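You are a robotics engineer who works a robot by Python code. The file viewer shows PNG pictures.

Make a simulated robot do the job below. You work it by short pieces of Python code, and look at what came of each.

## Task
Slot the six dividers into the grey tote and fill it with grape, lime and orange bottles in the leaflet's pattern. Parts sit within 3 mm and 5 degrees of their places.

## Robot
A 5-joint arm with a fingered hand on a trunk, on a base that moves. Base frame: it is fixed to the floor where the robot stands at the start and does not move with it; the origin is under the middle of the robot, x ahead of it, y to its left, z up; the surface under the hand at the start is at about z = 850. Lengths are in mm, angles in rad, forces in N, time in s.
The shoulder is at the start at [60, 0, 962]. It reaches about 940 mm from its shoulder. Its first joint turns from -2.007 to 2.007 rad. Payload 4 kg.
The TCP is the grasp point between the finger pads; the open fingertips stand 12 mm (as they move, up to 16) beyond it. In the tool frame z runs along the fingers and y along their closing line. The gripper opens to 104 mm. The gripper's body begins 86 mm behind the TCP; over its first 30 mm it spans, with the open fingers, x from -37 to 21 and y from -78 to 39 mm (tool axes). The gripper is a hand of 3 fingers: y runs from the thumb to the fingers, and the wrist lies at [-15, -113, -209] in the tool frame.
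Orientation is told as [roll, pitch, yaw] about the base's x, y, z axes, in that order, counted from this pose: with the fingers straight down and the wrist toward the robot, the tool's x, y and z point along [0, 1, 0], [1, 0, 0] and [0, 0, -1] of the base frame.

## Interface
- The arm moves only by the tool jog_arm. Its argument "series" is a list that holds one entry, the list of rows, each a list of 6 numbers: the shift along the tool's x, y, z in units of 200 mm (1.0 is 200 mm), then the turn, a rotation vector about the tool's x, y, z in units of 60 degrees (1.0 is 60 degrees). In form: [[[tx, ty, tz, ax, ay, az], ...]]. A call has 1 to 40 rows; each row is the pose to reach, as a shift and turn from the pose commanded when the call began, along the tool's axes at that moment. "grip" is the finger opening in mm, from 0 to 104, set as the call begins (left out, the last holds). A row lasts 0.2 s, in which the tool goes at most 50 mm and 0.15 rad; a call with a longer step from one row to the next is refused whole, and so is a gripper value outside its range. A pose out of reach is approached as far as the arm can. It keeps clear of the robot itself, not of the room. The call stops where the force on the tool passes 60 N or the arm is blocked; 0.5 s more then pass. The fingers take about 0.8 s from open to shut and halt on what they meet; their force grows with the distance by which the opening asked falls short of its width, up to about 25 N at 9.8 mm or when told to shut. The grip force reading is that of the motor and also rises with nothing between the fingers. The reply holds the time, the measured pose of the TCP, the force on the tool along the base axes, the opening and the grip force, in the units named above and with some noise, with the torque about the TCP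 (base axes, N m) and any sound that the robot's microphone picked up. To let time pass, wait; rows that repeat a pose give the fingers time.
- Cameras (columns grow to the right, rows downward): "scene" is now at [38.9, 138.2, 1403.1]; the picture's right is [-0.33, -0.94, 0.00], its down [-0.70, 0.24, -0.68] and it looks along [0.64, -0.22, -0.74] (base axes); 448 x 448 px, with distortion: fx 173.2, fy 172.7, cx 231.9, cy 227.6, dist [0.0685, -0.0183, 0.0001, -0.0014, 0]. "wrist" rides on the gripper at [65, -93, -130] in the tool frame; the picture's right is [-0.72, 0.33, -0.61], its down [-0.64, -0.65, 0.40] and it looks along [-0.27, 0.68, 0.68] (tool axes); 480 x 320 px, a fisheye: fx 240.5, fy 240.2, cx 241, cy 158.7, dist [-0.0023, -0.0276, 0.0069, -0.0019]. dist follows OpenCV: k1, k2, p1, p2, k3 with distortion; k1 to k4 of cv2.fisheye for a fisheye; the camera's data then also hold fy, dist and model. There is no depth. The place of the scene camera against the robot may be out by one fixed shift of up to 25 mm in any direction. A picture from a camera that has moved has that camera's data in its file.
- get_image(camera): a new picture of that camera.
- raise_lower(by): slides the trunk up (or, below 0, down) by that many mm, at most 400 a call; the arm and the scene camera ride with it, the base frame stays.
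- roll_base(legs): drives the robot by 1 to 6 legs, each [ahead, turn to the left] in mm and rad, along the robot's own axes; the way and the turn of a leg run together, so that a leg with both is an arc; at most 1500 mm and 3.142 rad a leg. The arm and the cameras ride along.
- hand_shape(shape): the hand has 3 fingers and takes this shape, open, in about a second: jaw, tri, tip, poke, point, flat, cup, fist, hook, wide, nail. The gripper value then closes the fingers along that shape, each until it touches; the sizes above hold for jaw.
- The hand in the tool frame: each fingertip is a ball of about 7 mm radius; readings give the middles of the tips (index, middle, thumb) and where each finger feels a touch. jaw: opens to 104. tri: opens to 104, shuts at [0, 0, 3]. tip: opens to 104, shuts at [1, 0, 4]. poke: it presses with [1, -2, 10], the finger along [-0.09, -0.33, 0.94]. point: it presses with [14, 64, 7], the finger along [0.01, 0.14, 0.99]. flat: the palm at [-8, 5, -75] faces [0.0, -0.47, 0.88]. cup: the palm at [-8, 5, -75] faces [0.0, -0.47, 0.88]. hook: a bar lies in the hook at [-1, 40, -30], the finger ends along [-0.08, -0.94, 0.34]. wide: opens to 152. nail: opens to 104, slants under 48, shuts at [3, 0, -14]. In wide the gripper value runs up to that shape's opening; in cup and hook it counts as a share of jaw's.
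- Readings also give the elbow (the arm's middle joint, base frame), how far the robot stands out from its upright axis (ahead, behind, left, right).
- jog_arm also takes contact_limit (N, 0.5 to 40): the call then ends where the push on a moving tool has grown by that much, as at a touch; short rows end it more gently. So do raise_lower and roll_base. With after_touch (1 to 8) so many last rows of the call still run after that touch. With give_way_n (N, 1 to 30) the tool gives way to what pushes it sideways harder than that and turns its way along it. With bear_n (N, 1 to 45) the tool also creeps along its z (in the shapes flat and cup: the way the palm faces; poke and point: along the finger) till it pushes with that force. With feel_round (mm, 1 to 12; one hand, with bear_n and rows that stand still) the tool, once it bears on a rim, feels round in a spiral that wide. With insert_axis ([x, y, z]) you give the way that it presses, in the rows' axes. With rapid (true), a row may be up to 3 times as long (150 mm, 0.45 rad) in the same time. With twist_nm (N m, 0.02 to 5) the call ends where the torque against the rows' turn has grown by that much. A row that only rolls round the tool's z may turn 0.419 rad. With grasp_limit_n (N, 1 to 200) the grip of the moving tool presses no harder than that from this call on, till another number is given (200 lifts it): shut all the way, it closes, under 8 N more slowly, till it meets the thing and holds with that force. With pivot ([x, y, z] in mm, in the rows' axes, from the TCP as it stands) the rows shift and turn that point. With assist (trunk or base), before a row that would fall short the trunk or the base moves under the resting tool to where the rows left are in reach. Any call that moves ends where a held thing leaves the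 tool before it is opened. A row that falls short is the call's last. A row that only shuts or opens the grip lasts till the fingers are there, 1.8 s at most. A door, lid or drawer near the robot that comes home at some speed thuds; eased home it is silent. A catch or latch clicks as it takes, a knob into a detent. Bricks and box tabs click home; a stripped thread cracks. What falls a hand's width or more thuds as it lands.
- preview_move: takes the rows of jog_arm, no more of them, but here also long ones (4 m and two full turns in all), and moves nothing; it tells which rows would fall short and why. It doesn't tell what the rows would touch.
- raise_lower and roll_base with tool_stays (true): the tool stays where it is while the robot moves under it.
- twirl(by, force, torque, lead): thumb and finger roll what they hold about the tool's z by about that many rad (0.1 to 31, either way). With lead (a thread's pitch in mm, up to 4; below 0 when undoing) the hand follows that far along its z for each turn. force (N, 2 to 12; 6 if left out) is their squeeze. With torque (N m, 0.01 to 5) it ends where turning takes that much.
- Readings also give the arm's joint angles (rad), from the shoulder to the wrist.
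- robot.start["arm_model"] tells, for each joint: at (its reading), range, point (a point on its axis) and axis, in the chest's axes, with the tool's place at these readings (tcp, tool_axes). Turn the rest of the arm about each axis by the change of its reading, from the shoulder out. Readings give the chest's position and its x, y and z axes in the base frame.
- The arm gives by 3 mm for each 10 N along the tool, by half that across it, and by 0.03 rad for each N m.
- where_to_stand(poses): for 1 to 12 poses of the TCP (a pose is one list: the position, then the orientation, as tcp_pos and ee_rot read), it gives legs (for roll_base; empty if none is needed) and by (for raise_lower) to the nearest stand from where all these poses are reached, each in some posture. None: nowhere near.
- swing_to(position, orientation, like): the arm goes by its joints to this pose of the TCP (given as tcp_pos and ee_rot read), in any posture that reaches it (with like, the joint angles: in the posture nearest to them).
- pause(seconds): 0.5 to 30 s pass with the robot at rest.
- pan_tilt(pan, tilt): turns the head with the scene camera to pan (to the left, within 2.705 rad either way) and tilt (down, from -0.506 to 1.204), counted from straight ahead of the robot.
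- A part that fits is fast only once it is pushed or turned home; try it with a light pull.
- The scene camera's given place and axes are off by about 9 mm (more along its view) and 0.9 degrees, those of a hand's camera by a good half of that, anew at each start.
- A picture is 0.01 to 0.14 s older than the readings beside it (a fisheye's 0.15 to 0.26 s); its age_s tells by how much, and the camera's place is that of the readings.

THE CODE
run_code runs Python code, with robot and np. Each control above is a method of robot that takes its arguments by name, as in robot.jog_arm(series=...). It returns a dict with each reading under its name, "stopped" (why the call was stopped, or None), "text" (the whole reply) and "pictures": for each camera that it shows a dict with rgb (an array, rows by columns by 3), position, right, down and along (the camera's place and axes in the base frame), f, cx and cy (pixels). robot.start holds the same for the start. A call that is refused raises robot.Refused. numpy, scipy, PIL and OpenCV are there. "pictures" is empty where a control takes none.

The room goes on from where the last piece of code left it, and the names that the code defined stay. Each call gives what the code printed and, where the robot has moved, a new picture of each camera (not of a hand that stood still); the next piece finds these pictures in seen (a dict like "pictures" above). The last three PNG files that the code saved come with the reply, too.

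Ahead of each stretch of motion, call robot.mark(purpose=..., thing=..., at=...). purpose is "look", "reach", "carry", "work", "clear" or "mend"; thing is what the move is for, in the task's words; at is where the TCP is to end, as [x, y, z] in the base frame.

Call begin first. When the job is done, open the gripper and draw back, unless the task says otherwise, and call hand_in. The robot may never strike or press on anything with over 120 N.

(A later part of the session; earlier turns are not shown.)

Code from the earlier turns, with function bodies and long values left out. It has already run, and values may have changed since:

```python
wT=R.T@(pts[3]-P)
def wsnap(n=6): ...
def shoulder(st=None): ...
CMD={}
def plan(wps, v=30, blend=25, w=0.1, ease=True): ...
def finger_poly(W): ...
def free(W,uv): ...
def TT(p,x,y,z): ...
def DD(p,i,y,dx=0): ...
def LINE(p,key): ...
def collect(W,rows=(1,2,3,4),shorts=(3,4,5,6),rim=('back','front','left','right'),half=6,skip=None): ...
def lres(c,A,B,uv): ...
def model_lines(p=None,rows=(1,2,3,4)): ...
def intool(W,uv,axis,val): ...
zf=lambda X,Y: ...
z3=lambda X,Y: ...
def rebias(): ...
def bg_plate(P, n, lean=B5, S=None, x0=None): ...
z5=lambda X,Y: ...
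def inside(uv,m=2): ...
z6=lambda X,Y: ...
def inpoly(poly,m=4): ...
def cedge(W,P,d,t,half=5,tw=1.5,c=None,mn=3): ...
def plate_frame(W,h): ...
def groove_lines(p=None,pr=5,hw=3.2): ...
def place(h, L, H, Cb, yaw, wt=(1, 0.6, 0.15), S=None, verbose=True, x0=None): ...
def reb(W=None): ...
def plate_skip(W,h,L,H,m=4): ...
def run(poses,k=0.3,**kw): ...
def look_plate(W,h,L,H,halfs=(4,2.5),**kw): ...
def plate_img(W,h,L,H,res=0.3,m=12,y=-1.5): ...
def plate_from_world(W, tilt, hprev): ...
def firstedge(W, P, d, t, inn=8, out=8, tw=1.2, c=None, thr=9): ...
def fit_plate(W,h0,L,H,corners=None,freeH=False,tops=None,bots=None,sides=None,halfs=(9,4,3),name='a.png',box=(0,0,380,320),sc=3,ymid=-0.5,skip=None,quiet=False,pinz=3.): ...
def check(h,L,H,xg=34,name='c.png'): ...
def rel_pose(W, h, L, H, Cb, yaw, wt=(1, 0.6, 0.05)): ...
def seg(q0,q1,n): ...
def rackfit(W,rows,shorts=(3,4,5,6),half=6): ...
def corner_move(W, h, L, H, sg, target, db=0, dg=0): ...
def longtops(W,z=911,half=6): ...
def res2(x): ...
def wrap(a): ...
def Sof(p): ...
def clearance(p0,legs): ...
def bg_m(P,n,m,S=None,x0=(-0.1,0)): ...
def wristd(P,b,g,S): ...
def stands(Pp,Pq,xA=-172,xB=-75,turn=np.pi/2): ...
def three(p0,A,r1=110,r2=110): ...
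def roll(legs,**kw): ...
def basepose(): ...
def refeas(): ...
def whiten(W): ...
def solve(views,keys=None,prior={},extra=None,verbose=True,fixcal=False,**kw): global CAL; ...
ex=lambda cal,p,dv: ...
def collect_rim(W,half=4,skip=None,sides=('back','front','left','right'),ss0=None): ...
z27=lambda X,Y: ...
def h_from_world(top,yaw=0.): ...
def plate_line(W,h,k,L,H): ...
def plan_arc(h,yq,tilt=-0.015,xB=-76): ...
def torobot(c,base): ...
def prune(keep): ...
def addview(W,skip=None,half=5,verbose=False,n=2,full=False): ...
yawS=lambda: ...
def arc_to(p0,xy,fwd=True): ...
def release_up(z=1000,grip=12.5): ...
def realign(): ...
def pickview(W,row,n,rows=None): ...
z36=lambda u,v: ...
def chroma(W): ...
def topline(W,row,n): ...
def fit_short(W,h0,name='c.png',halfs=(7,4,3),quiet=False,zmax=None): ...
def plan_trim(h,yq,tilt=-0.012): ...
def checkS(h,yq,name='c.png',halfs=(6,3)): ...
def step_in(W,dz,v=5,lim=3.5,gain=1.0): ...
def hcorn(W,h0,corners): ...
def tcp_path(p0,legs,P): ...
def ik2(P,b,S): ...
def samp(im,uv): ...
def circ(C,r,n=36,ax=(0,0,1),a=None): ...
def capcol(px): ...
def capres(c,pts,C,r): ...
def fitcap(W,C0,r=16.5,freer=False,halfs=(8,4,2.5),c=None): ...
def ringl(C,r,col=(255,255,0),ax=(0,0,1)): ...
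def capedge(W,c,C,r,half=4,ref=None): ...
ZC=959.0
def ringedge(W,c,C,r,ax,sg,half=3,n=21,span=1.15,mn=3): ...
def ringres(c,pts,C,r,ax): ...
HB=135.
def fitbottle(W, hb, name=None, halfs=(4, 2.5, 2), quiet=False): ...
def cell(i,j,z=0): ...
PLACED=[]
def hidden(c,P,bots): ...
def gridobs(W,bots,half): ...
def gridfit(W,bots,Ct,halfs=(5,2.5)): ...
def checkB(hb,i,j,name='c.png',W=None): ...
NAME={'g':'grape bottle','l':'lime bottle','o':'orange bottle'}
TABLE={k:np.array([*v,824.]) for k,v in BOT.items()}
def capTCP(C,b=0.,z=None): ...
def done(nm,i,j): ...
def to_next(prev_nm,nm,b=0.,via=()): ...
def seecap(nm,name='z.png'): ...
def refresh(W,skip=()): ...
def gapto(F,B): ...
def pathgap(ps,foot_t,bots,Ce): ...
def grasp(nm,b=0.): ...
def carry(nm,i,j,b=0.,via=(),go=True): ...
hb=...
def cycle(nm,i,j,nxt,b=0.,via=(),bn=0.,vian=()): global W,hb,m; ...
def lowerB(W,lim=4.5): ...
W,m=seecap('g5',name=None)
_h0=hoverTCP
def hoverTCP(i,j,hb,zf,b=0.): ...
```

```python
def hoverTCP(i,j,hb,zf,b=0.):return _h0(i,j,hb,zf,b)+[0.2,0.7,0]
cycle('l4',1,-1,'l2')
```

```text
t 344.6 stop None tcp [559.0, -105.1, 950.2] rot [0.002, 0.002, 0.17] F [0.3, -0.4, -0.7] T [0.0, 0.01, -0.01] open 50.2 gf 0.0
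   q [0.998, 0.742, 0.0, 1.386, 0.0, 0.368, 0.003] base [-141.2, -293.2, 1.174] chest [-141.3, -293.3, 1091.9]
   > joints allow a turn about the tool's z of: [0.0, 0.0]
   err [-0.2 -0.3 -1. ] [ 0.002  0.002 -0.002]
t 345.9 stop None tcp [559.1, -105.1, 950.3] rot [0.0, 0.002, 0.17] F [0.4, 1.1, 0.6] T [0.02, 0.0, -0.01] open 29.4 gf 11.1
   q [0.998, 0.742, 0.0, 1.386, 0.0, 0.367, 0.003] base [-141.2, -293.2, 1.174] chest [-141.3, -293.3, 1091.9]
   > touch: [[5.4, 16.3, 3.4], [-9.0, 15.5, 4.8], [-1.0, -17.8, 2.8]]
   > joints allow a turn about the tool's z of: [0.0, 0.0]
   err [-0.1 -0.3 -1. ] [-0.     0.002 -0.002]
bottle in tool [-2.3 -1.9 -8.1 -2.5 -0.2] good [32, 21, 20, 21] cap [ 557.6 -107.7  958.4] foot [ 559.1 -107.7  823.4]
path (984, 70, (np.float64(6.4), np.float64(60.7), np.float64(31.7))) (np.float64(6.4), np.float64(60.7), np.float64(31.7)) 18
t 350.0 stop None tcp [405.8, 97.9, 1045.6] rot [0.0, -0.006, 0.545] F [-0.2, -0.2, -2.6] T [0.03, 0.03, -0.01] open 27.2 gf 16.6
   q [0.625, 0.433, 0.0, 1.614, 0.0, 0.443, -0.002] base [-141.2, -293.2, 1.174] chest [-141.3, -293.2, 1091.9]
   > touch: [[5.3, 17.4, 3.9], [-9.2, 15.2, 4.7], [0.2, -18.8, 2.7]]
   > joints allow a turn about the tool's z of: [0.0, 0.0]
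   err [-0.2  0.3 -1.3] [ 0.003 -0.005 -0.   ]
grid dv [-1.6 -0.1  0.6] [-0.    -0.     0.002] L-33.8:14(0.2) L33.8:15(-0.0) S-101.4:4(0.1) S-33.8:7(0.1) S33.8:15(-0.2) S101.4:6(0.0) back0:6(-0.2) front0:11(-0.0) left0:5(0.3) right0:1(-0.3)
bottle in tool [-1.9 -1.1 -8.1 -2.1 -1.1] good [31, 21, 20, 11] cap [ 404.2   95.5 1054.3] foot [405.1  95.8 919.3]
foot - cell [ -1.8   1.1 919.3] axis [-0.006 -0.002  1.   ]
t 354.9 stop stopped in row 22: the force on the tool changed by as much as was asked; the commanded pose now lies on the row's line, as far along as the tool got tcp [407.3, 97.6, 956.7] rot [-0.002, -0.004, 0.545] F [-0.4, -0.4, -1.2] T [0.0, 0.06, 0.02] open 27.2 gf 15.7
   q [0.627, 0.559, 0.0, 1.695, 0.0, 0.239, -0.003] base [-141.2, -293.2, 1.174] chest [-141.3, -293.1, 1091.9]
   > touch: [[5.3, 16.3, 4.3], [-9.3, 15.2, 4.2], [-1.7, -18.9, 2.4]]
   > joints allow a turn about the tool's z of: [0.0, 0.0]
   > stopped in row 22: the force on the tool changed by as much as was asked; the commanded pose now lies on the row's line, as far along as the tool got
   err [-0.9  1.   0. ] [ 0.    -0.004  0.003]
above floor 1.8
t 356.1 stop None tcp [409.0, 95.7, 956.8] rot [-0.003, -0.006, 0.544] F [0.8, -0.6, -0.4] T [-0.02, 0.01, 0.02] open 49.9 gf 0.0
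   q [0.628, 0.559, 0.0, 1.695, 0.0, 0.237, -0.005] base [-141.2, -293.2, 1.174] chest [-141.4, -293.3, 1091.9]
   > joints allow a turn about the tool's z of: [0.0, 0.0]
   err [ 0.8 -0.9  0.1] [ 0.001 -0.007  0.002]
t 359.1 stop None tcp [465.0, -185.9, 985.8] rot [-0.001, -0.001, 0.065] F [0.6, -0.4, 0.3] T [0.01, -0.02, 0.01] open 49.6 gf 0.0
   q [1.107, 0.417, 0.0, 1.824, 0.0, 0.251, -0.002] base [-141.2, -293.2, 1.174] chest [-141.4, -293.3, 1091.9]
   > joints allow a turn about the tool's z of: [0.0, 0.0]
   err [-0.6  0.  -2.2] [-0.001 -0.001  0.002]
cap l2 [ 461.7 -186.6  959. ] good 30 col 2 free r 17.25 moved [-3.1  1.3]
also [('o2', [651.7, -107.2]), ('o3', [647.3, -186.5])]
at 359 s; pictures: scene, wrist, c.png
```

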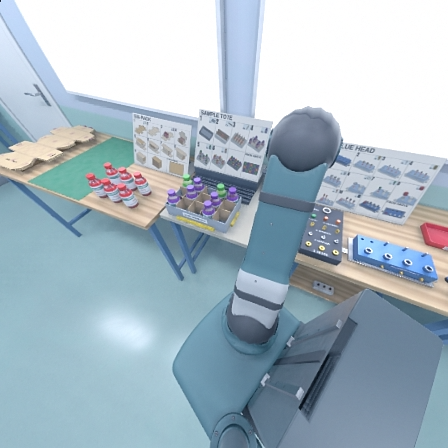

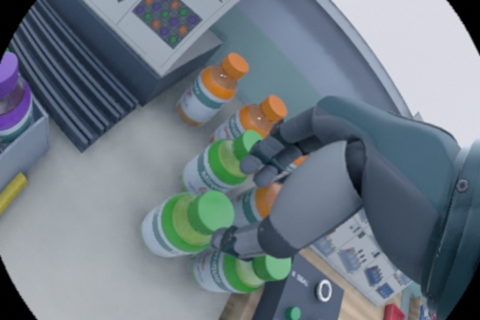

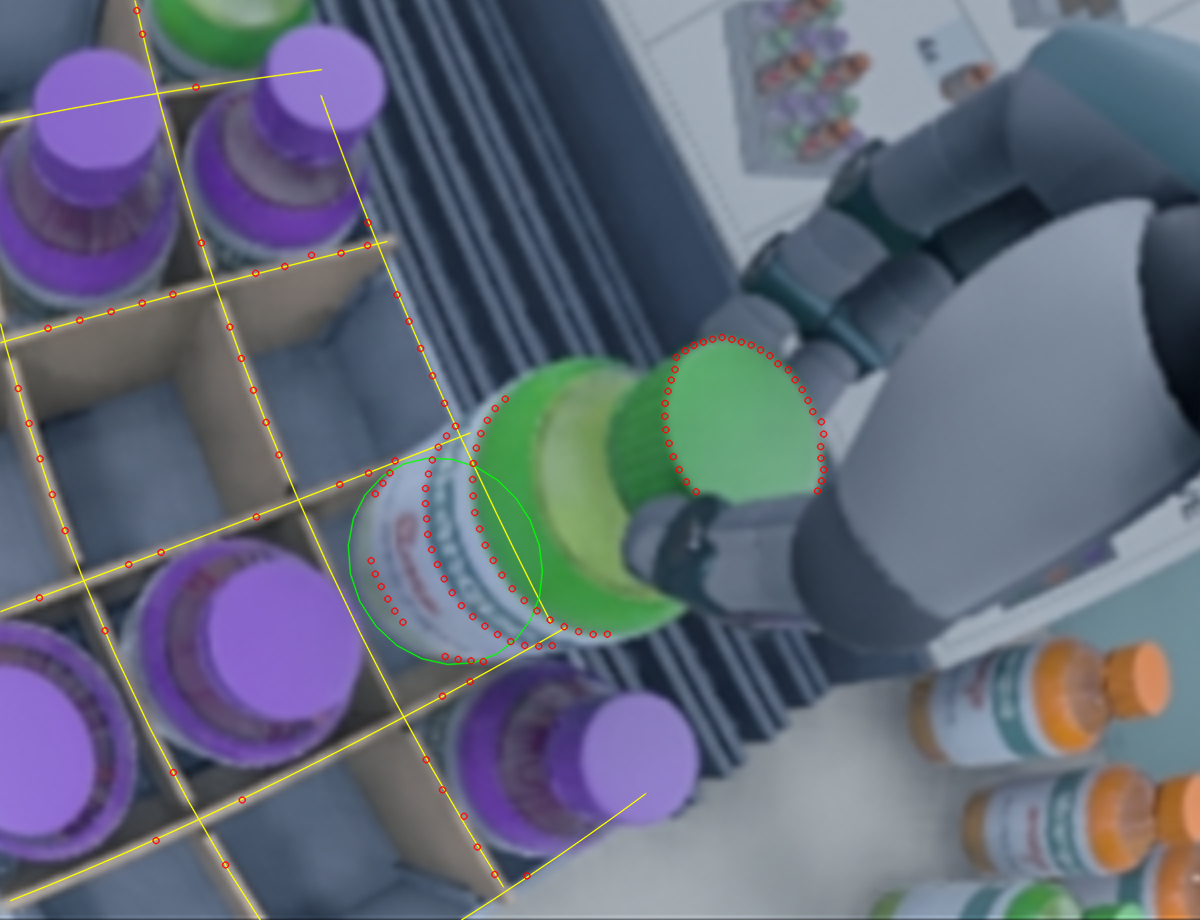

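```python
TABLE['l2'][:2]=(462.8,-187.1)
cycle('l2',0,0,'l5')
```

```text
t 360.6 stop None tcp [463.9, -185.1, 952.2] rot [-0.001, -0.001, 0.067] F [0.3, 0.1, 1.1] T [-0.02, 0.0, -0.04] open 49.6 gf 0.0
   q [1.105, 0.473, 0.0, 1.854, 0.0, 0.168, 0.0] base [-141.2, -293.2, 1.174] chest [-141.4, -293.3, 1091.9]
   > joints allow a turn about the tool's z of: [0.0, 0.0]
   err [-0.1 -0.1  0.7] [-0.001 -0.001  0.002]
t 361.8 stop None tcp [464.1, -185.2, 952.1] rot [-0.001, -0.001, 0.067] F [0.5, -1.1, 0.5] T [0.01, 0.02, 0.0] open 29.0 gf 11.4
   q [1.105, 0.473, 0.0, 1.854, 0.0, 0.168, 0.0] base [-141.2, -293.2, 1.174] chest [-141.3, -293.3, 1091.9]
   > mean force: [0.12, 0.07, 0.46]
   > touch: [[5.1, 14.7, 4.8], [-9.1, 14.5, 3.7], [-1.2, -18.2, 2.9]]
   > joints allow a turn about the tool's z of: [0.0, 0.0]
   err [ 0.1 -0.2  0.6] [-0.001 -0.001  0.002]
bottle in tool [-2.1 -1.8 -7.5 -1.9 -0.4] good [27, 21, 19, 21] cap [ 462.4 -187.4  959.6] foot [ 464.  -187.3  824.6]
path (984, 70, (np.float64(5.5), np.float64(58.3), np.float64(140.2))) (np.float64(5.5), np.float64(58.3), np.float64(140.2)) 21
t 366.5 stop None tcp [339.5, 165.7, 1047.4] rot [0.003, -0.002, 0.697] F [0.1, -0.8, -3.5] T [-0.02, -0.01, 0.03] open 26.6 gf 15.9
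   q [0.473, 0.396, 0.0, 1.662, 0.0, 0.435, 0.002] base [-141.2, -293.2, 1.174] chest [-141.3, -293.1, 1091.9]
   > touch: [[5.5, 16.0, 3.8], [-9.5, 13.8, 3.7], [0.6, -17.5, 2.8]]
   > joints allow a turn about the tool's z of: [0.0, 0.0]
   err [ 0.7  0.8 -0.1] [ 0.004  0.    -0.001]
grid dv [-2.  -0.3 -0.4] [ 0.001 -0.     0.001] L-33.8:13(0.0) L33.8:5(-0.3) S-101.4:1(0.1) S-33.8:6(0.1) S33.8:6(-0.2) S101.4:6(-0.1) front0:12(0.1) left0:6(0.4)
bottle in tool [-1.  -1.8 -7.7 -0.4 -0.2] good [30, 21, 18, 14] cap [ 336.7  163.4 1054.7] foot [337.5 165.5 919.7]
foot - cell [ -2.    3.  919.7] axis [-0.006 -0.016  1.   ]
t 371.4 stop stopped in row 22: the force on the tool changed by as much as was asked; the commanded pose now lies on the row's line, as far along as the tool got tcp [342.2, 164.3, 956.8] rot [-0.004, 0.0, 0.696] F [1.4, -0.5, -0.4] T [0.0, -0.03, 0.01] open 26.6 gf 15.6
   q [0.478, 0.527, 0.0, 1.745, 0.0, 0.222, -0.002] base [-141.2, -293.2, 1.174] chest [-141.4, -293.2, 1091.8]
   > touch: [[5.4, 16.2, 4.1], [-9.0, 14.6, 3.5], [0.1, -18.2, 2.6]]
   > joints allow a turn about the tool's z of: [0.0, 0.0]
   > stopped in row 22: the force on the tool changed by as much as was asked; the commanded pose now lies on the row's line, as far along as the tool got
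   err [1.  1.4 0. ] [-0.003 -0.003  0.003]
above floor 1.5
t 372.5 stop None tcp [341.5, 163.4, 957.5] rot [-0.004, 0.0, 0.696] F [-0.3, -0.2, 0.4] T [0.03, 0.03, -0.01] open 49.6 gf 0.1
   q [0.478, 0.525, 0.0, 1.749, 0.0, 0.218, -0.002] base [-141.2, -293.2, 1.174] chest [-141.5, -293.2, 1091.9]
   > mean force: [0.15, 0.13, -0.3]
   > joints allow a turn about the tool's z of: [0.0, 0.0]
   err [0.3 0.5 0.7] [-0.003 -0.003  0.003]
t 376.0 stop None tcp [561.0, -185.0, 987.3] rot [0.0, 0.0, 0.055] F [0.2, -0.7, 0.2] T [-0.04, 0.01, 0.01] open 49.9 gf 0.1
   q [1.115, 0.665, 0.0, 1.412, 0.0, 0.419, 0.002] base [-141.2, -293.2, 1.174] chest [-141.4, -293.4, 1091.9]
   > joints allow a turn about the tool's z of: [0.0, 0.0]
   err [ 1.3  0.2 -0.7] [ 0.  0. -0.]
cap l5 [ 557.8 -186.8  959. ] good 24 col 2 free r 17.14 moved [-1.1  0.5]
also [('o2', [655.1, -107.2])]
at 376 s; pictures: scene, wrist, c.png
```

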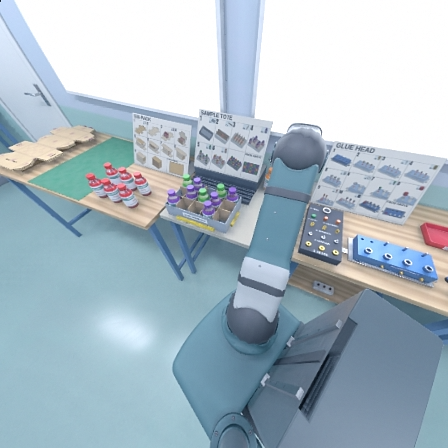

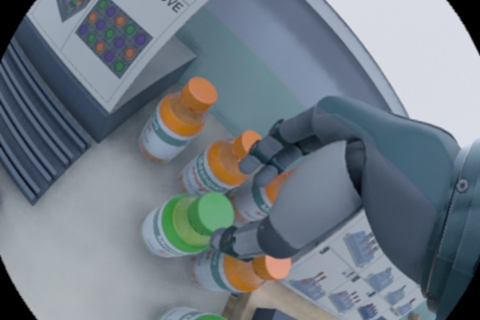

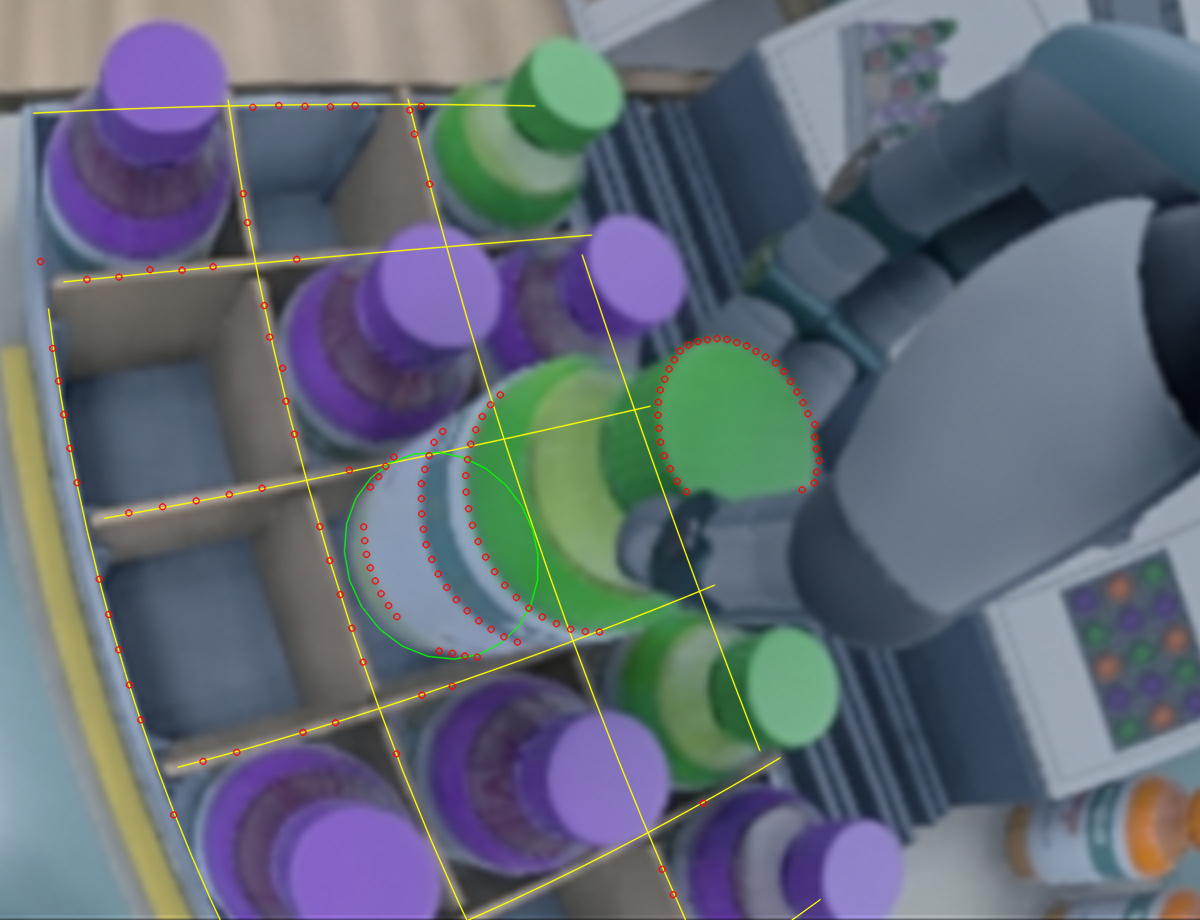

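```python
print(m['ok']);TABLE['l5'][:2]=(558.3,-187.0)
cycle('l5',-1,1,'l3')
```

```text
True
t 377.3 stop None tcp [557.4, -184.5, 950.3] rot [0.002, -0.002, 0.055] F [0.3, 0.2, -0.5] T [0.0, 0.02, -0.01] open 49.9 gf 0.0
   q [1.112, 0.71, 0.0, 1.447, 0.0, 0.337, 0.002] base [-141.2, -293.2, 1.174] chest [-141.3, -293.3, 1091.9]
   > joints allow a turn about the tool's z of: [0.0, 0.0]
   err [-1.1  0.6 -0.9] [ 0.002 -0.002 -0.001]
t 378.6 stop None tcp [558.2, -185.1, 950.3] rot [0.0, 0.0, 0.055] F [0.7, 0.0, 0.5] T [0.02, -0.01, -0.01] open 31.5 gf 11.2
   q [1.114, 0.709, 0.0, 1.449, 0.0, 0.337, 0.002] base [-141.2, -293.2, 1.174] chest [-141.2, -293.2, 1091.9]
   > touch: [[3.8, 17.3, 3.0], [-9.3, 17.3, 3.9], [-0.4, -16.4, 2.4]]
   > joints allow a turn about the tool's z of: [0.0, 0.0]
   err [-0.3 -0.  -0.9] [ 0.     0.    -0.001]
bottle in tool [-3.9 -1.  -8.4 -2.1  0.9] good [28, 21, 19, 21] cap [ 557.4 -189.   958.7] foot [ 559.2 -187.1  823.8]
path (984, 70, (np.float64(5.5), np.float64(57.8), np.float64(111.4))) (np.float64(5.5), np.float64(57.8), np.float64(111.4)) 25
t 384.0 stop None tcp [269.5, 231.9, 1044.9] rot [0.003, -0.001, 0.851] F [0.0, 0.4, -2.9] T [0.02, 0.02, -0.03] open 28.9 gf 16.1
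   q [0.314, 0.396, 0.0, 1.667, 0.0, 0.431, 0.005] base [-141.2, -293.2, 1.174] chest [-141.4, -293.1, 1091.9]
   > touch: [[4.1, 16.7, 3.2], [-10.0, 16.0, 4.0], [0.3, -16.8, 4.2]]
   > joints allow a turn about the tool's z of: [0.0, 0.0]
   err [-0.7  0.2 -1.6] [ 0.003  0.002 -0.004]
grid dv [-1.4  0.3  2.3] [ 0.001 -0.001  0.   ] L-33.8:2(-0.2) L33.8:1(-0.6) S-33.8:8(-0.2) S33.8:2(-0.3) S101.4:1(0.3) back0:2(-0.9) front0:13(0.1) left0:4(0.9)
bottle in tool [-4.  -0.8 -9.1 -2.9 -0.6] good [23, 21, 19, 13] cap [ 270.6  229.  1056.3] foot [269.9 230.3 921.3]
foot - cell [ -2.3   0.  921.3] axis [ 0.005 -0.01   1.   ]
t 388.9 stop stopped in row 22: the force on the tool changed by as much as was asked; the commanded pose now lies on the row's line, as far along as the tool got tcp [272.0, 232.7, 954.4] rot [0.001, -0.001, 0.851] F [-0.2, -0.2, -0.9] T [-0.04, 0.0, 0.0] open 29.3 gf 16.0
   q [0.318, 0.532, 0.0, 1.742, 0.0, 0.222, 0.003] base [-141.2, -293.2, 1.174] chest [-141.5, -293.1, 1091.8]
   > touch: [[4.0, 16.0, 2.8], [-8.9, 16.7, 4.6], [-1.0, -17.9, 2.6]]
   > joints allow a turn about the tool's z of: [0.0, 0.0]
   > stopped in row 22: the force on the tool changed by as much as was asked; the commanded pose now lies on the row's line, as far along as the tool got
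   err [-0.2  0.4  0. ] [ 0.001  0.    -0.002]
above floor 0.5
t 390.1 stop None tcp [273.4, 232.3, 955.0] rot [0.001, -0.001, 0.849] F [2.2, -0.1, 0.3] T [0.03, 0.04, 0.01] open 49.4 gf 0.1
   q [0.319, 0.532, 0.0, 1.744, 0.0, 0.22, 0.002] base [-141.2, -293.2, 1.174] chest [-141.5, -293.2, 1091.9]
   > joints allow a turn about the tool's z of: [0.0, 0.0]
   err [ 1.2 -0.   0.6] [ 0.001  0.    -0.004]
t 394.3 stop None tcp [462.1, -265.9, 986.0] rot [0.003, 0.004, -0.073] F [-0.1, -0.4, -0.6] T [-0.02, 0.02, -0.02] open 49.4 gf 0.0
   q [1.243, 0.403, 0.0, 1.843, 0.0, 0.251, 0.002] base [-141.2, -293.2, 1.174] chest [-141.2, -293.3, 1091.9]
   > joints allow a turn about the tool's z of: [0.0, 0.0]
   err [-0.  -0.7 -2. ] [ 0.003  0.004 -0.   ]
cap l3 [ 463.2 -266.7  959. ] good 28 col 2 free r 17.11 moved [2.2 0.4]
also [('o2', [651.5, -109.9]), ('o3', [647.0, -188.3]), ('o4', [675.3, -270.3])]
at 394 s; pictures: scene, wrist, c.png
```

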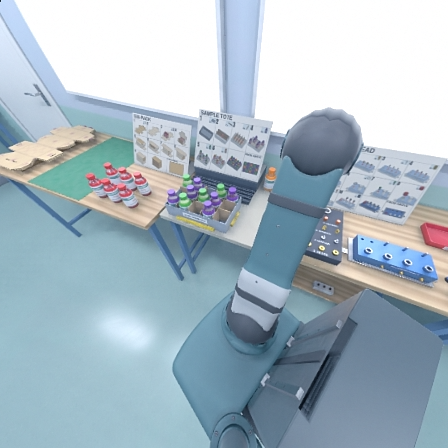

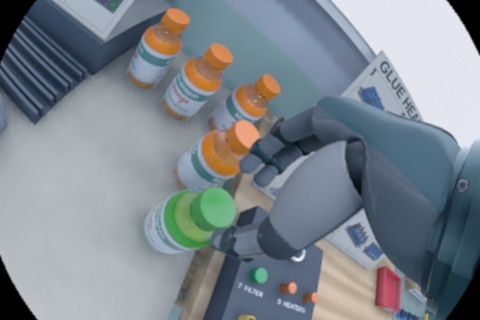

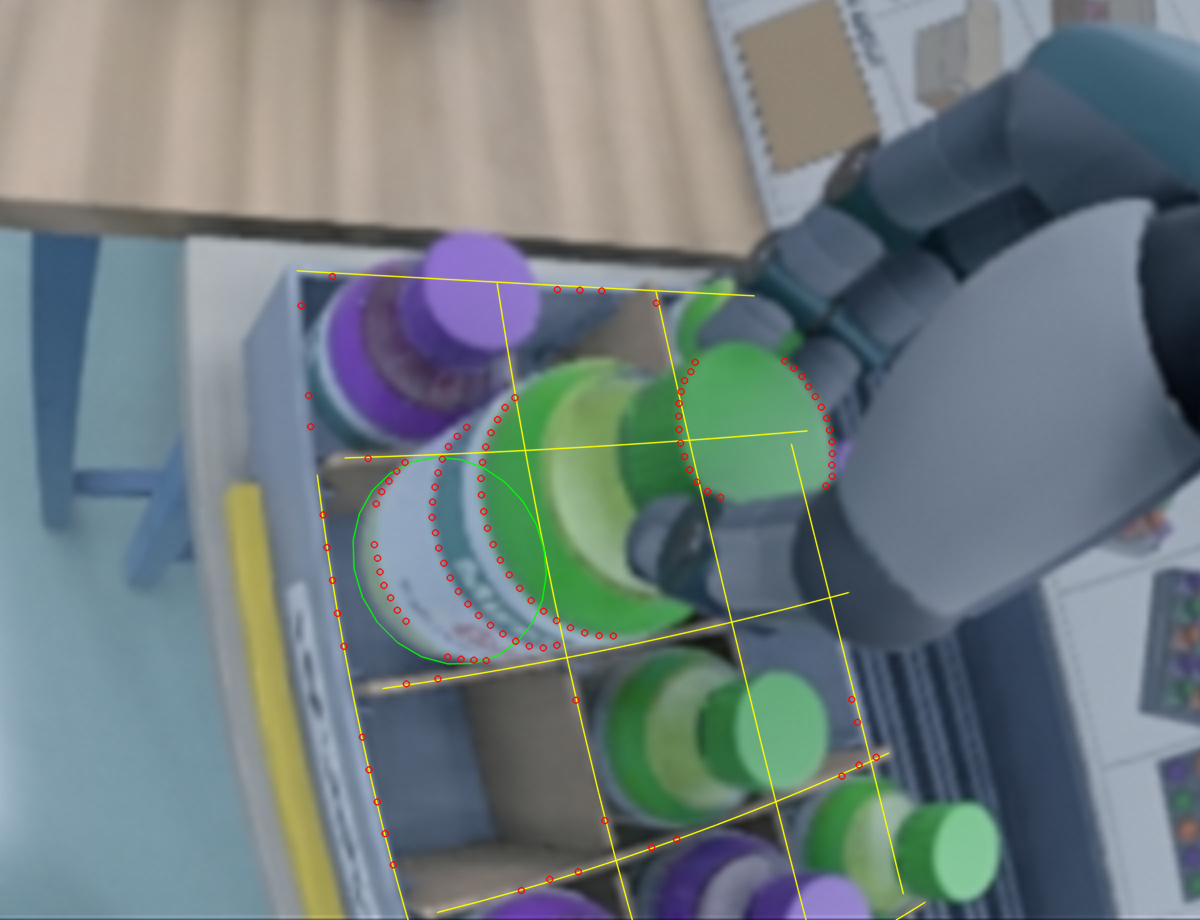

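```python
TABLE['l3'][:2]=(463.8,-267.0)
cycle('l3',-1,-2,'o1')
```

```text
t 395.6 stop None tcp [464.6, -265.3, 951.9] rot [0.003, 0.002, -0.073] F [0.3, -0.3, -0.6] T [-0.03, -0.03, -0.02] open 49.4 gf 0.0
   q [1.241, 0.471, 0.0, 1.855, 0.0, 0.171, 0.003] base [-141.2, -293.2, 1.174] chest [-141.4, -293.3, 1091.9]
   > joints allow a turn about the tool's z of: [0.0, 0.0]
   err [-0.4 -0.6  0.4] [ 0.003  0.002 -0.001]
t 397.3 stop None tcp [464.7, -265.3, 951.9] rot [0.003, 0.002, -0.073] F [1.2, 0.3, -0.6] T [0.04, -0.03, 0.01] open 29.0 gf 16.0
   q [1.241, 0.471, 0.0, 1.857, 0.0, 0.171, 0.003] base [-141.2, -293.2, 1.174] chest [-141.4, -293.3, 1091.9]
   > mean force: [0.23, 0.32, -0.04]
   > touch: [[4.5, 16.5, 4.1], [-9.2, 16.2, 3.9], [0.7, -17.1, 2.6]]
   > joints allow a turn about the tool's z of: [0.0, 0.0]
   err [-0.3 -0.6  0.4] [ 0.003  0.002 -0.001]
bottle in tool [-2.6 -0.3 -7.5 -2.6 -0.1] good [25, 21, 21, 21] cap [ 464.2 -267.9  959.4] foot [ 464.2 -267.5  824.4]
path (936, 45, (np.float64(5.5), np.float64(17.5), np.float64(210.7))) (np.float64(5.5), np.float64(17.5), np.float64(210.7)) 17
t 401.2 stop None tcp [269.0, 30.0, 1046.5] rot [0.0, -0.002, 0.575] F [0.5, 0.3, -3.0] T [0.02, -0.04, -0.04] open 28.2 gf 15.7
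   q [0.597, 0.026, 0.0, 2.159, 0.0, 0.307, 0.0] base [-141.2, -293.2, 1.174] chest [-141.4, -293.2, 1091.9]
   > touch: [[5.0, 16.8, 3.8], [-8.7, 15.9, 3.6], [0.1, -16.8, 2.8]]
   > joints allow a turn about the tool's z of: [0.0, 0.0]
   err [-1.4 -0.4 -1. ] [ 0.001 -0.002  0.002]
grid dv [-0.6 -1.1  0.4] [ 0.001 -0.001 -0.001] L-33.8:5(-0.0) S-101.4:1(0.0) S-33.8:2(-0.1) S33.8:8(0.0) back0:3(-0.8) front0:18(0.0) left0:4(0.4) right0:2(-0.0)
bottle in tool [-2.1 -1.  -7.5 -1.5 -0.6] good [27, 21, 20, 12] cap [ 268.7   26.6 1054.4] foot [269.   27.5 919.4]
foot - cell [ -2.5   0.  919.4] axis [-0.002 -0.007  1.   ]
t 406.0 stop stopped in row 22: the force on the tool changed by as much as was asked; the commanded pose now lies on the row's line, as far along as the tool got tcp [273.7, 30.8, 956.7] rot [-0.001, -0.002, 0.572] F [-0.2, -0.2, -1.4] T [0.04, 0.0, 0.03] open 27.6 gf 16.0
   q [0.599, 0.209, 0.0, 2.243, 0.0, 0.042, -0.002] base [-141.2, -293.2, 1.174] chest [-141.4, -293.2, 1091.9]
   > touch: [[6.4, 17.0, 4.2], [-8.7, 15.9, 4.0], [0.5, -17.0, 3.6]]
   > joints allow a turn about the tool's z of: [0.0, 0.0]
   > stopped in row 22: the force on the tool changed by as much as was asked; the commanded pose now lies on the row's line, as far along as the tool got
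   err [ 0.6 -0.1  0. ] [ 0.    -0.002  0.002]
above floor 1.2
t 407.1 stop None tcp [273.7, 30.8, 956.6] rot [-0.001, -0.004, 0.572] F [0.5, -0.3, -0.3] T [-0.01, -0.03, -0.01] open 48.3 gf 0.0
   q [0.599, 0.209, 0.0, 2.243, 0.0, 0.042, -0.002] base [-141.2, -293.2, 1.174] chest [-141.5, -293.2, 1091.9]
   > mean force: [0.23, -0.05, -0.39]
   > joints allow a turn about the tool's z of: [0.0, 0.0]
   err [ 0.6 -0.1 -0.1] [ 0.001 -0.004  0.002]
t 410.7 stop None tcp [561.2, -265.9, 989.2] rot [0.001, 0.0, -0.064] F [-0.2, -0.8, 0.3] T [0.03, 0.01, -0.04] open 48.3 gf 0.0
   q [1.234, 0.663, 0.0, 1.414, 0.0, 0.419, 0.002] base [-141.2, -293.2, 1.174] chest [-141.4, -293.3, 1091.9]
   > joints allow a turn about the tool's z of: [0.0, 0.0]
   err [0.5 0.3 1.2] [ 0.001 -0.    -0.   ]
cap o1 [ 558.5 -266.   959. ] good 36 col 3 free r 17.36 moved [-1.1  2.1]
also [('o2', [656.2, -107.5]), ('o3', [651.6, -186.9]), ('o4', [679.9, -269.9])]
at 411 s; pictures: scene, wrist, c.png
```

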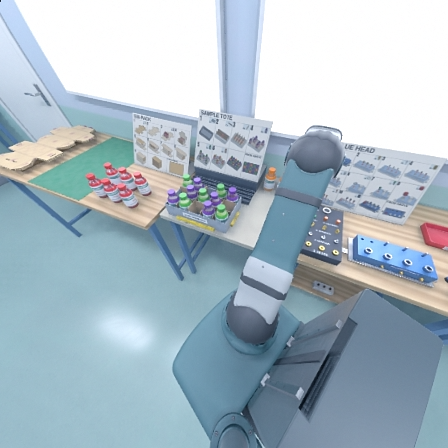

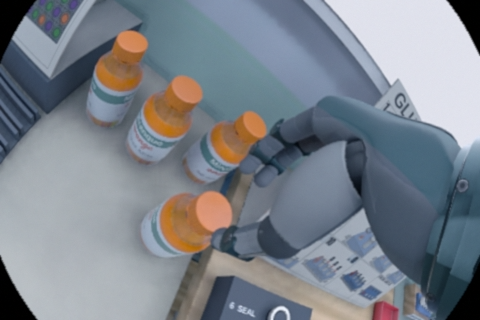

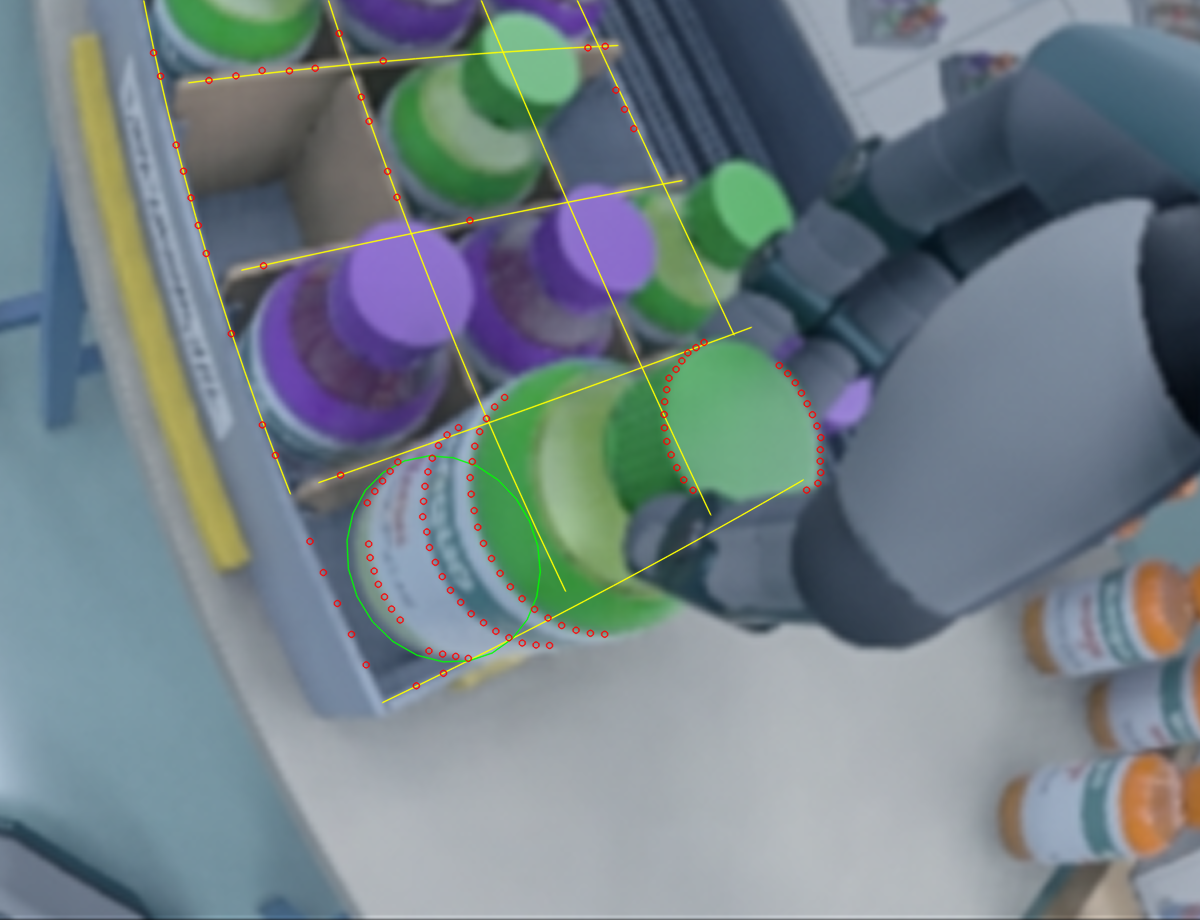

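```python
def hoverTCP(i,j,hb,zf,b=0.):return _h0(i,j,hb,zf,b)+[1.5,0.2,0]
def carry(nm,i,j,b=0.,via=(),go=True):
    W=wsnap(3);R=W['R'];C=np.r_[TABLE[nm][:2],ZC];ct=R.T@(C-W['tcp']);ft=R.T@(C-[0,0,HB]-W['tcp'])
    hb=fitbottle(W,np.r_[ct,ft[:2]]);foot_t=R.T@(W['foot']-W['tcp']);dzf=W['tcp'][2]-W['foot'][2]
    Ph=hoverTCP(i,j,hb,920,b);x,y,z=CMD['P'];bots=[v for k,v in TABLE.items() if k!=nm]+PLACED;pick=None
    for zf,bl in((936,45),(936,30),(984,70),(984,55),(984,40),(984,25)):
        zt=zf+dzf;ps=plan([[x,y,z+10,b,0,7],[x,y,z+60 if via else zt,b,0,24]]+[[*q,zt,b,0,36] for q in via]+[[Ph[0],Ph[1],zt,b,0,36],[*Ph,b,0,16]],blend=bl,w=0.11)
        gp=pathgap(ps,foot_t,bots,cell(i,j))
        near=min([gapto(cell(i,j,920),B) for B in PLACED]+[99])
        if gp[0]>=min(10,near-1.8) and gp[1]>=8 and gp[2]>=12:pick=(zf,bl,gp);break
    wd=max(np.linalg.norm(p+R_@wT-shoulder()) for p,R_ in ps)
    print('path',pick,gp,len(ps),'wrist',round(wd))
    if pick is None or not go or wd>688:return None,hb
    robot.mark(purpose="carry", thing=NAME[nm[0]], at=[float(Ph[0]),float(Ph[1]),955.0])
    r=run(ps,k=0);TABLE.pop(nm)
    return checkB(hb,i,j)
cycle('o1',0,2,'o2',via=[(490,-95)],bn=-0.1,vian=[(545,-85)])
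```

```text
t 412.1 stop None tcp [559.2, -265.0, 950.3] rot [0.005, -0.002, -0.061] F [-0.2, 0.5, -0.4] T [0.03, 0.03, 0.03] open 48.3 gf 0.1
   q [1.23, 0.709, 0.0, 1.452, 0.0, 0.335, 0.005] base [-141.2, -293.2, 1.174] chest [-141.3, -293.3, 1091.9]
   > joints allow a turn about the tool's z of: [0.0, 0.0]
   err [-0.1 -0.7 -0.4] [ 0.005 -0.002  0.   ]
t 413.4 stop None tcp [559.2, -264.9, 950.2] rot [0.005, -0.002, -0.061] F [1.4, -0.5, 0.8] T [0.0, 0.02, -0.02] open 28.7 gf 11.7
   q [1.23, 0.707, 0.0, 1.452, 0.0, 0.335, 0.005] base [-141.2, -293.2, 1.174] chest [-141.3, -293.3, 1091.9]
   > mean force: [0.11, -0.2, 0.15]
   > touch: [[3.9, 16.5, 4.3], [-8.9, 16.4, 4.2], [-0.5, -17.7, 3.1]]
   > joints allow a turn about the tool's z of: [0.0, 0.0]
   err [-0.1 -0.6 -0.5] [ 0.005 -0.002  0.   ]
bottle in tool [-3.3 -0.7 -7.9 -3.2 -0.5] good [33, 21, 18, 21] cap [ 558.3 -268.2  958.1] foot [ 558.8 -267.4  823.1]
path (984, 70, (np.float64(4.7), np.float64(53.9), np.float64(127.5))) (np.float64(4.7), np.float64(53.9), np.float64(127.5)) 26 wrist 629
t 419.0 stop None tcp [337.2, 300.7, 1045.9] rot [0.0, 0.001, 0.847] F [-1.2, 1.2, -3.1] T [0.0, 0.01, 0.0] open 26.6 gf 15.6
   q [0.323, 0.686, 0.0, 1.203, 0.0, 0.606, 0.0] base [-141.2, -293.2, 1.174] chest [-141.2, -292.9, 1091.9]
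   > touch: [[5.3, 17.3, 3.8], [-9.0, 16.1, 3.6], [1.0, -16.9, 3.4]]
   > joints allow a turn about the tool's z of: [0.0, 0.0]
   err [-2.3  0.3 -1.2] [-0.001  0.001  0.002]
grid dv [-0.8  0.5  0.7] [-0. -0.  0.] L-33.8:1(0.4) S33.8:2(-0.1) S101.4:4(-0.1) back0:3(-0.5) front0:3(0.0) left0:1(0.2)
bottle in tool [-3.3  0.2 -8.1 -3.1 -2. ] good [25, 21, 19, 7] cap [ 339.   299.2 1054.7] foot [337.3 297.5 919.7]
foot - cell [ -2.7  -0.2 919.7] axis [0.012 0.012 1.   ]
CHECK HOVER
at 419 s; pictures: scene, wrist, c.png
```

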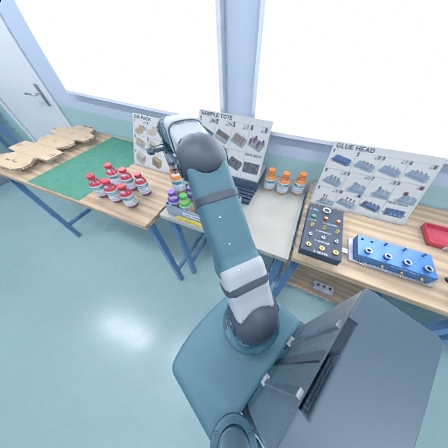

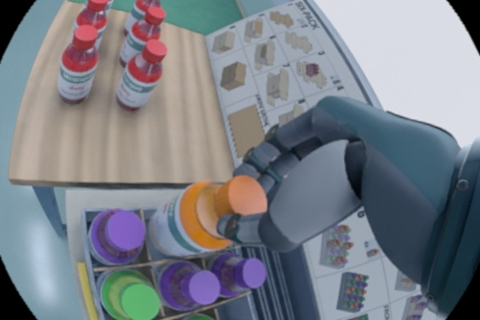

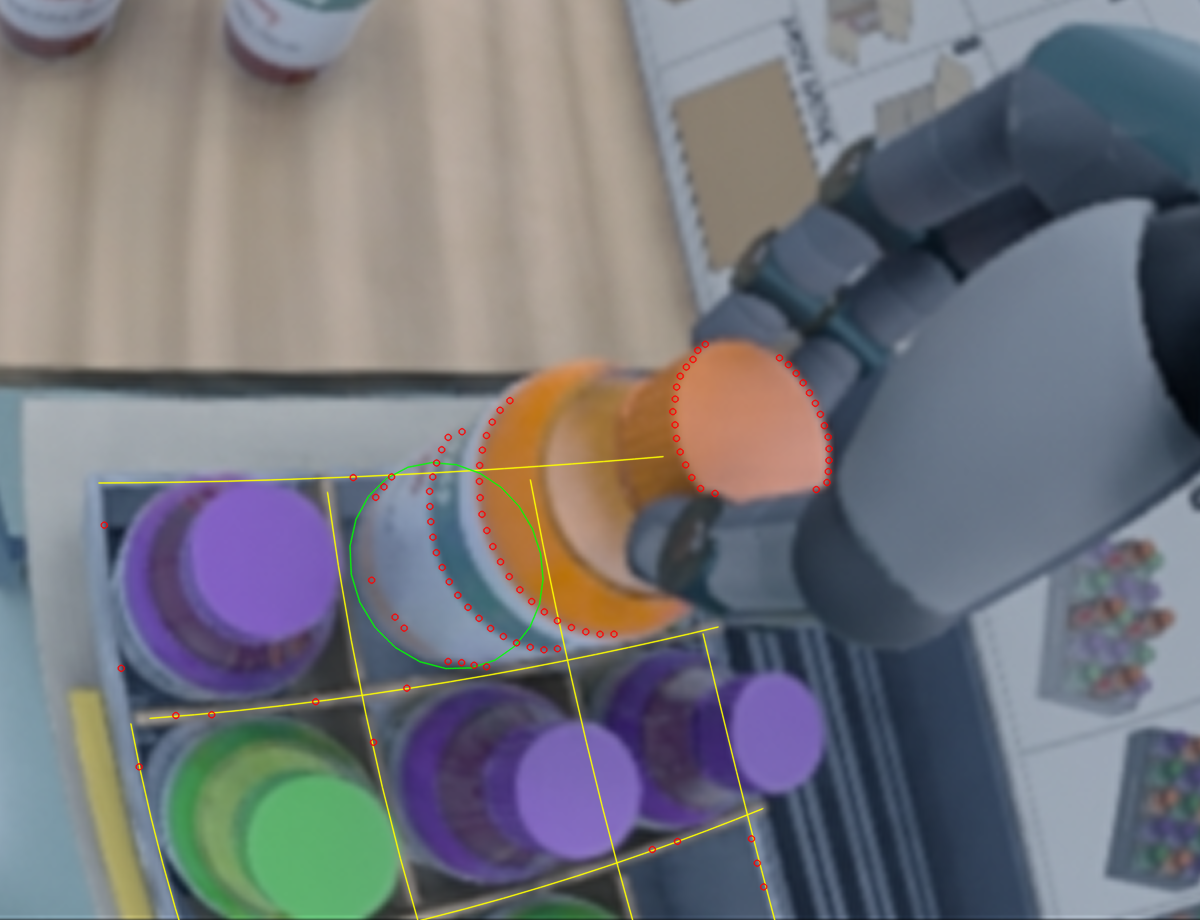

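```python
def cycle(nm,i,j,nxt,b=0.,via=(),bn=0.,vian=()):
    global W,hb,m
    if not m['ok']:print('cap not sure');return
    if not grasp(nm,b):return
    W,hb=carry(nm,i,j,b,via)
    if W is None:return
    if np.hypot(*W['off'][:2])>5.5 or min(W['bgood'][1:3])<12 or W['bgood'][3]<4 or np.hypot(*W['ax'][:2])>0.04 or np.abs(W['dv'][:3]).max()>5:print('CHECK HOVER');return
    if not lowerB(W):print('CHECK LOWER');return
    done(nm,i,j)
    if nxt:
        to_next(nm,nxt,bn,vian);W,m=seecap(nxt,name=None);refresh(W,skip=(nxt,))
W['off'][0]+=0.5
if lowerB(W):
    done('o1',0,2);to_next('o1','o2',-0.1,[(545,-85)]);W,m=seecap('o2');refresh(W,skip=('o2',))
```

```text
t 424.0 stop stopped in row 22: the force on the tool changed by as much as was asked; the commanded pose now lies on the row's line, as far along as the tool got tcp [339.2, 301.1, 955.1] rot [-0.002, 0.0, 0.847] F [-0.1, 0.9, -1.1] T [-0.01, 0.02, -0.04] open 27.3 gf 16.0
   q [0.326, 0.784, 0.0, 1.3, 0.0, 0.412, -0.002] base [-141.2, -293.2, 1.174] chest [-141.5, -293.1, 1091.8]
   > touch: [[4.6, 16.2, 3.8], [-8.0, 15.8, 4.2], [-0.4, -17.6, 2.8]]
   > joints allow a turn about the tool's z of: [0.0, 0.0]
   > stopped in row 22: the force on the tool changed by as much as was asked; the commanded pose now lies on the row's line, as far along as the tool got
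   err [-1.7  1.4  0. ] [-0.001 -0.002  0.004]
above floor 0.2
t 425.3 stop None tcp [340.2, 299.2, 954.5] rot [-0.002, 0.0, 0.847] F [0.4, 0.6, 0.4] T [-0.02, -0.01, 0.01] open 50.0 gf 0.2
   q [0.326, 0.782, 0.0, 1.302, 0.0, 0.41, -0.003] base [-141.2, -293.2, 1.174] chest [-141.5, -293.2, 1091.9]
   > joints allow a turn about the tool's z of: [0.0, 0.0]
   err [-0.7 -0.5 -0.6] [-0.001 -0.002  0.004]
t 429.5 stop None tcp [655.5, -104.8, 988.3] rot [0.001, -0.097, 0.15] F [0.2, -0.7, 0.2] T [0.04, 0.02, 0.0] open 50.2 gf 0.1
   q [1.019, 0.976, 0.0, 0.883, 0.0, 0.538, 0.002] base [-141.2, -293.2, 1.174] chest [-141.4, -293.3, 1091.9]
   > joints allow a turn about the tool's z of: [0.0, 0.0]
   err [-1.1  0.7  0.3] [ 0.001  0.003 -0.   ]
cap o2 [ 656.5 -104.9  959. ] good 42 col 3 free r 17.45 moved [0.2 2.7]
also [('o3', [652.1, -184.3]), ('o4', [680.5, -267.8])]
at 430 s; pictures: scene, wrist, z.png
```

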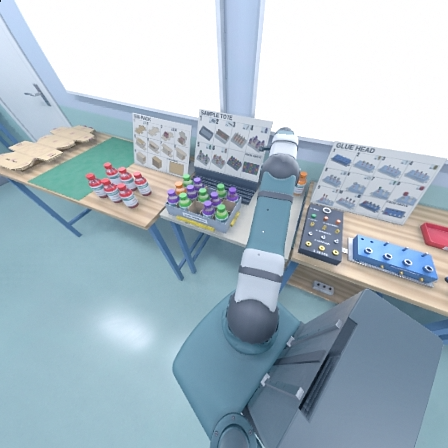

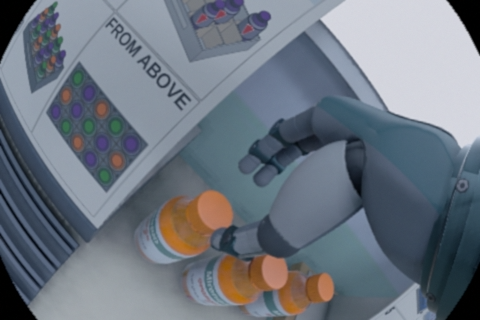

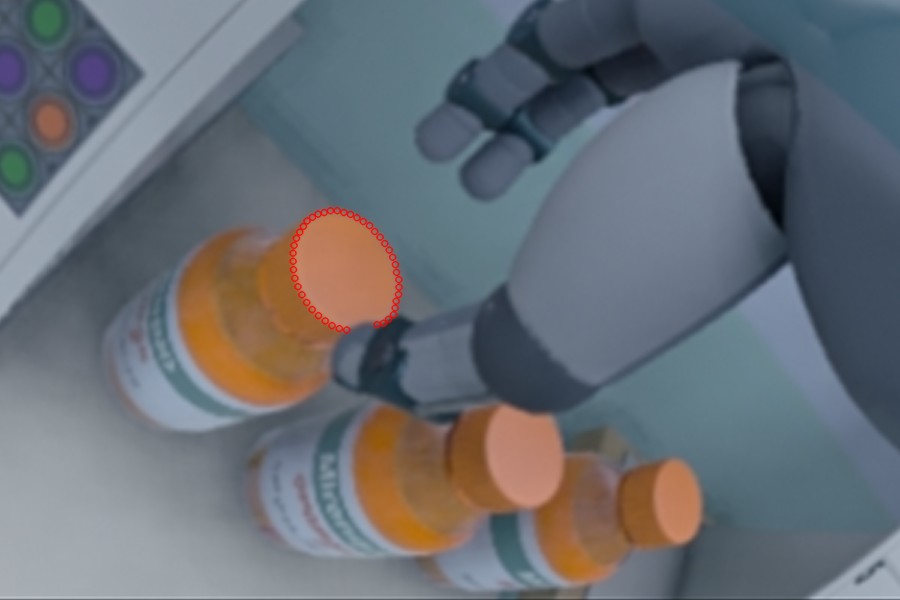

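```python
cycle('o2',1,0,'o3',b=-0.1,via=[(520,-85)],bn=-0.1)
```

```text
t 430.8 stop None tcp [657.3, -102.9, 951.4] rot [-0.003, -0.105, 0.155] F [-0.2, -0.3, -0.8] T [-0.02, 0.0, 0.0] open 50.2 gf 0.0
   q [1.018, 1.018, 0.0, 0.916, 0.0, 0.457, -0.003] base [-141.2, -293.2, 1.174] chest [-141.3, -293.3, 1091.9]
   > joints allow a turn about the tool's z of: [0.0, 0.0]
   err [-0.   0.2  0.4] [-0.002 -0.005  0.002]
t 432.1 stop None tcp [657.4, -102.9, 951.3] rot [-0.003, -0.105, 0.155] F [0.9, 0.1, -0.3] T [-0.02, -0.05, 0.01] open 29.4 gf 11.5
   q [1.018, 1.018, 0.0, 0.916, 0.0, 0.457, -0.003] base [-141.2, -293.2, 1.174] chest [-141.2, -293.2, 1091.9]
   > mean force: [0.1, -0.06, 0.34]
   > touch: [[4.1, 15.8, 4.0], [-8.3, 16.1, 3.3], [-0.2, -17.4, 3.2]]
   > joints allow a turn about the tool's z of: [0.0, 0.0]
   err [0.1 0.2 0.3] [-0.002 -0.005  0.002]
bottle in tool [ -3.5   0.2  -7.   -2.9 -12.6] good [28, 19, 19, 12] cap [ 657.4 -106.5  958.3] foot [ 658.7 -106.   823.3]
path (984, 70, (np.float64(6.0), np.float64(54.9), np.float64(23.8))) (np.float64(6.0), np.float64(54.9), np.float64(23.8)) 20 wrist 659
t 436.5 stop None tcp [406.7, 164.7, 1046.6] rot [-0.006, -0.104, 0.636] F [-0.7, -0.1, -2.4] T [0.0, 0.01, 0.04] open 27.3 gf 16.3
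   q [0.539, 0.496, 0.0, 1.55, 0.0, 0.346, -0.007] base [-141.2, -293.2, 1.174] chest [-141.2, -293.1, 1091.9]
   > touch: [[3.8, 16.0, 3.6], [-8.3, 16.4, 3.5], [-1.0, -18.4, 3.1]]
   > joints allow a turn about the tool's z of: [0.0, 0.0]
   err [-0.1  0.1 -1.4] [-0.002 -0.007  0.004]
grid dv [-1.3 -0.3  1.5] [0.    0.001 0.001] L-33.8:8(0.2) L33.8:3(-0.5) S-33.8:8(-0.1) S33.8:8(0.0) S101.4:1(0.6) front0:5(0.1)
bottle in tool [ -4.5   0.6  -6.7  -4.1 -12. ] good [30, 21, 19, 9] cap [ 408.   160.7 1054.8] foot [409.2 161.3 919.8]
foot - cell [  2.1  -1.  919.8] axis [-0.009 -0.004  1.   ]
t 441.5 stop stopped in row 22: the force on the tool changed by as much as was asked; the commanded pose now lies on the row's line, as far along as the tool got tcp [405.0, 166.1, 955.5] rot [-0.004, -0.105, 0.639] F [-0.3, 0.2, -1.1] T [0.01, 0.03, -0.01] open 27.6 gf 16.3
   q [0.536, 0.62, 0.0, 1.63, 0.0, 0.141, -0.003] base [-141.2, -293.2, 1.174] chest [-141.4, -293.2, 1091.8]
   > touch: [[4.4, 16.2, 3.9], [-9.1, 16.8, 3.6], [-2.3, -18.7, 3.0]]
   > joints allow a turn about the tool's z of: [0.0, 0.0]
   > stopped in row 22: the force on the tool changed by as much as was asked; the commanded pose now lies on the row's line, as far along as the tool got
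   err [-0.4  0.2  0. ] [-0.    -0.006  0.004]
above floor -0.8
t 442.7 stop None tcp [404.2, 165.7, 954.9] rot [-0.004, -0.105, 0.639] F [0.5, 0.1, -0.1] T [0.02, -0.02, -0.01] open 50.3 gf 0.1
   q [0.536, 0.618, 0.0, 1.635, 0.0, 0.138, -0.003] base [-141.2, -293.2, 1.174] chest [-141.5, -293.2, 1091.9]
   > mean force: [0.04, -0.02, -0.15]
   > joints allow a turn about the tool's z of: [0.0, 0.0]
   err [-1.2 -0.2 -0.6] [-0.    -0.006  0.004]
t 446.4 stop None tcp [652.4, -182.4, 989.3] rot [-0.002, -0.102, 0.056] F [-0.8, 0.5, -0.8] T [0.0, -0.04, -0.03] open 50.2 gf 0.1
   q [1.117, 0.92, 0.0, 0.99, 0.0, 0.485, -0.002] base [-141.2, -293.2, 1.174] chest [-141.5, -293.2, 1091.9]
   > joints allow a turn about the tool's z of: [0.0, 0.0]
   err [-0.2 -0.1  1.3] [-0.002 -0.002  0.003]
cap o3 [ 653.5 -187.5  959. ] good 35 col 3 free r 17.61 moved [ 1.4 -3.2]
also []
at 446 s; pictures: scene, wrist, c.png
```

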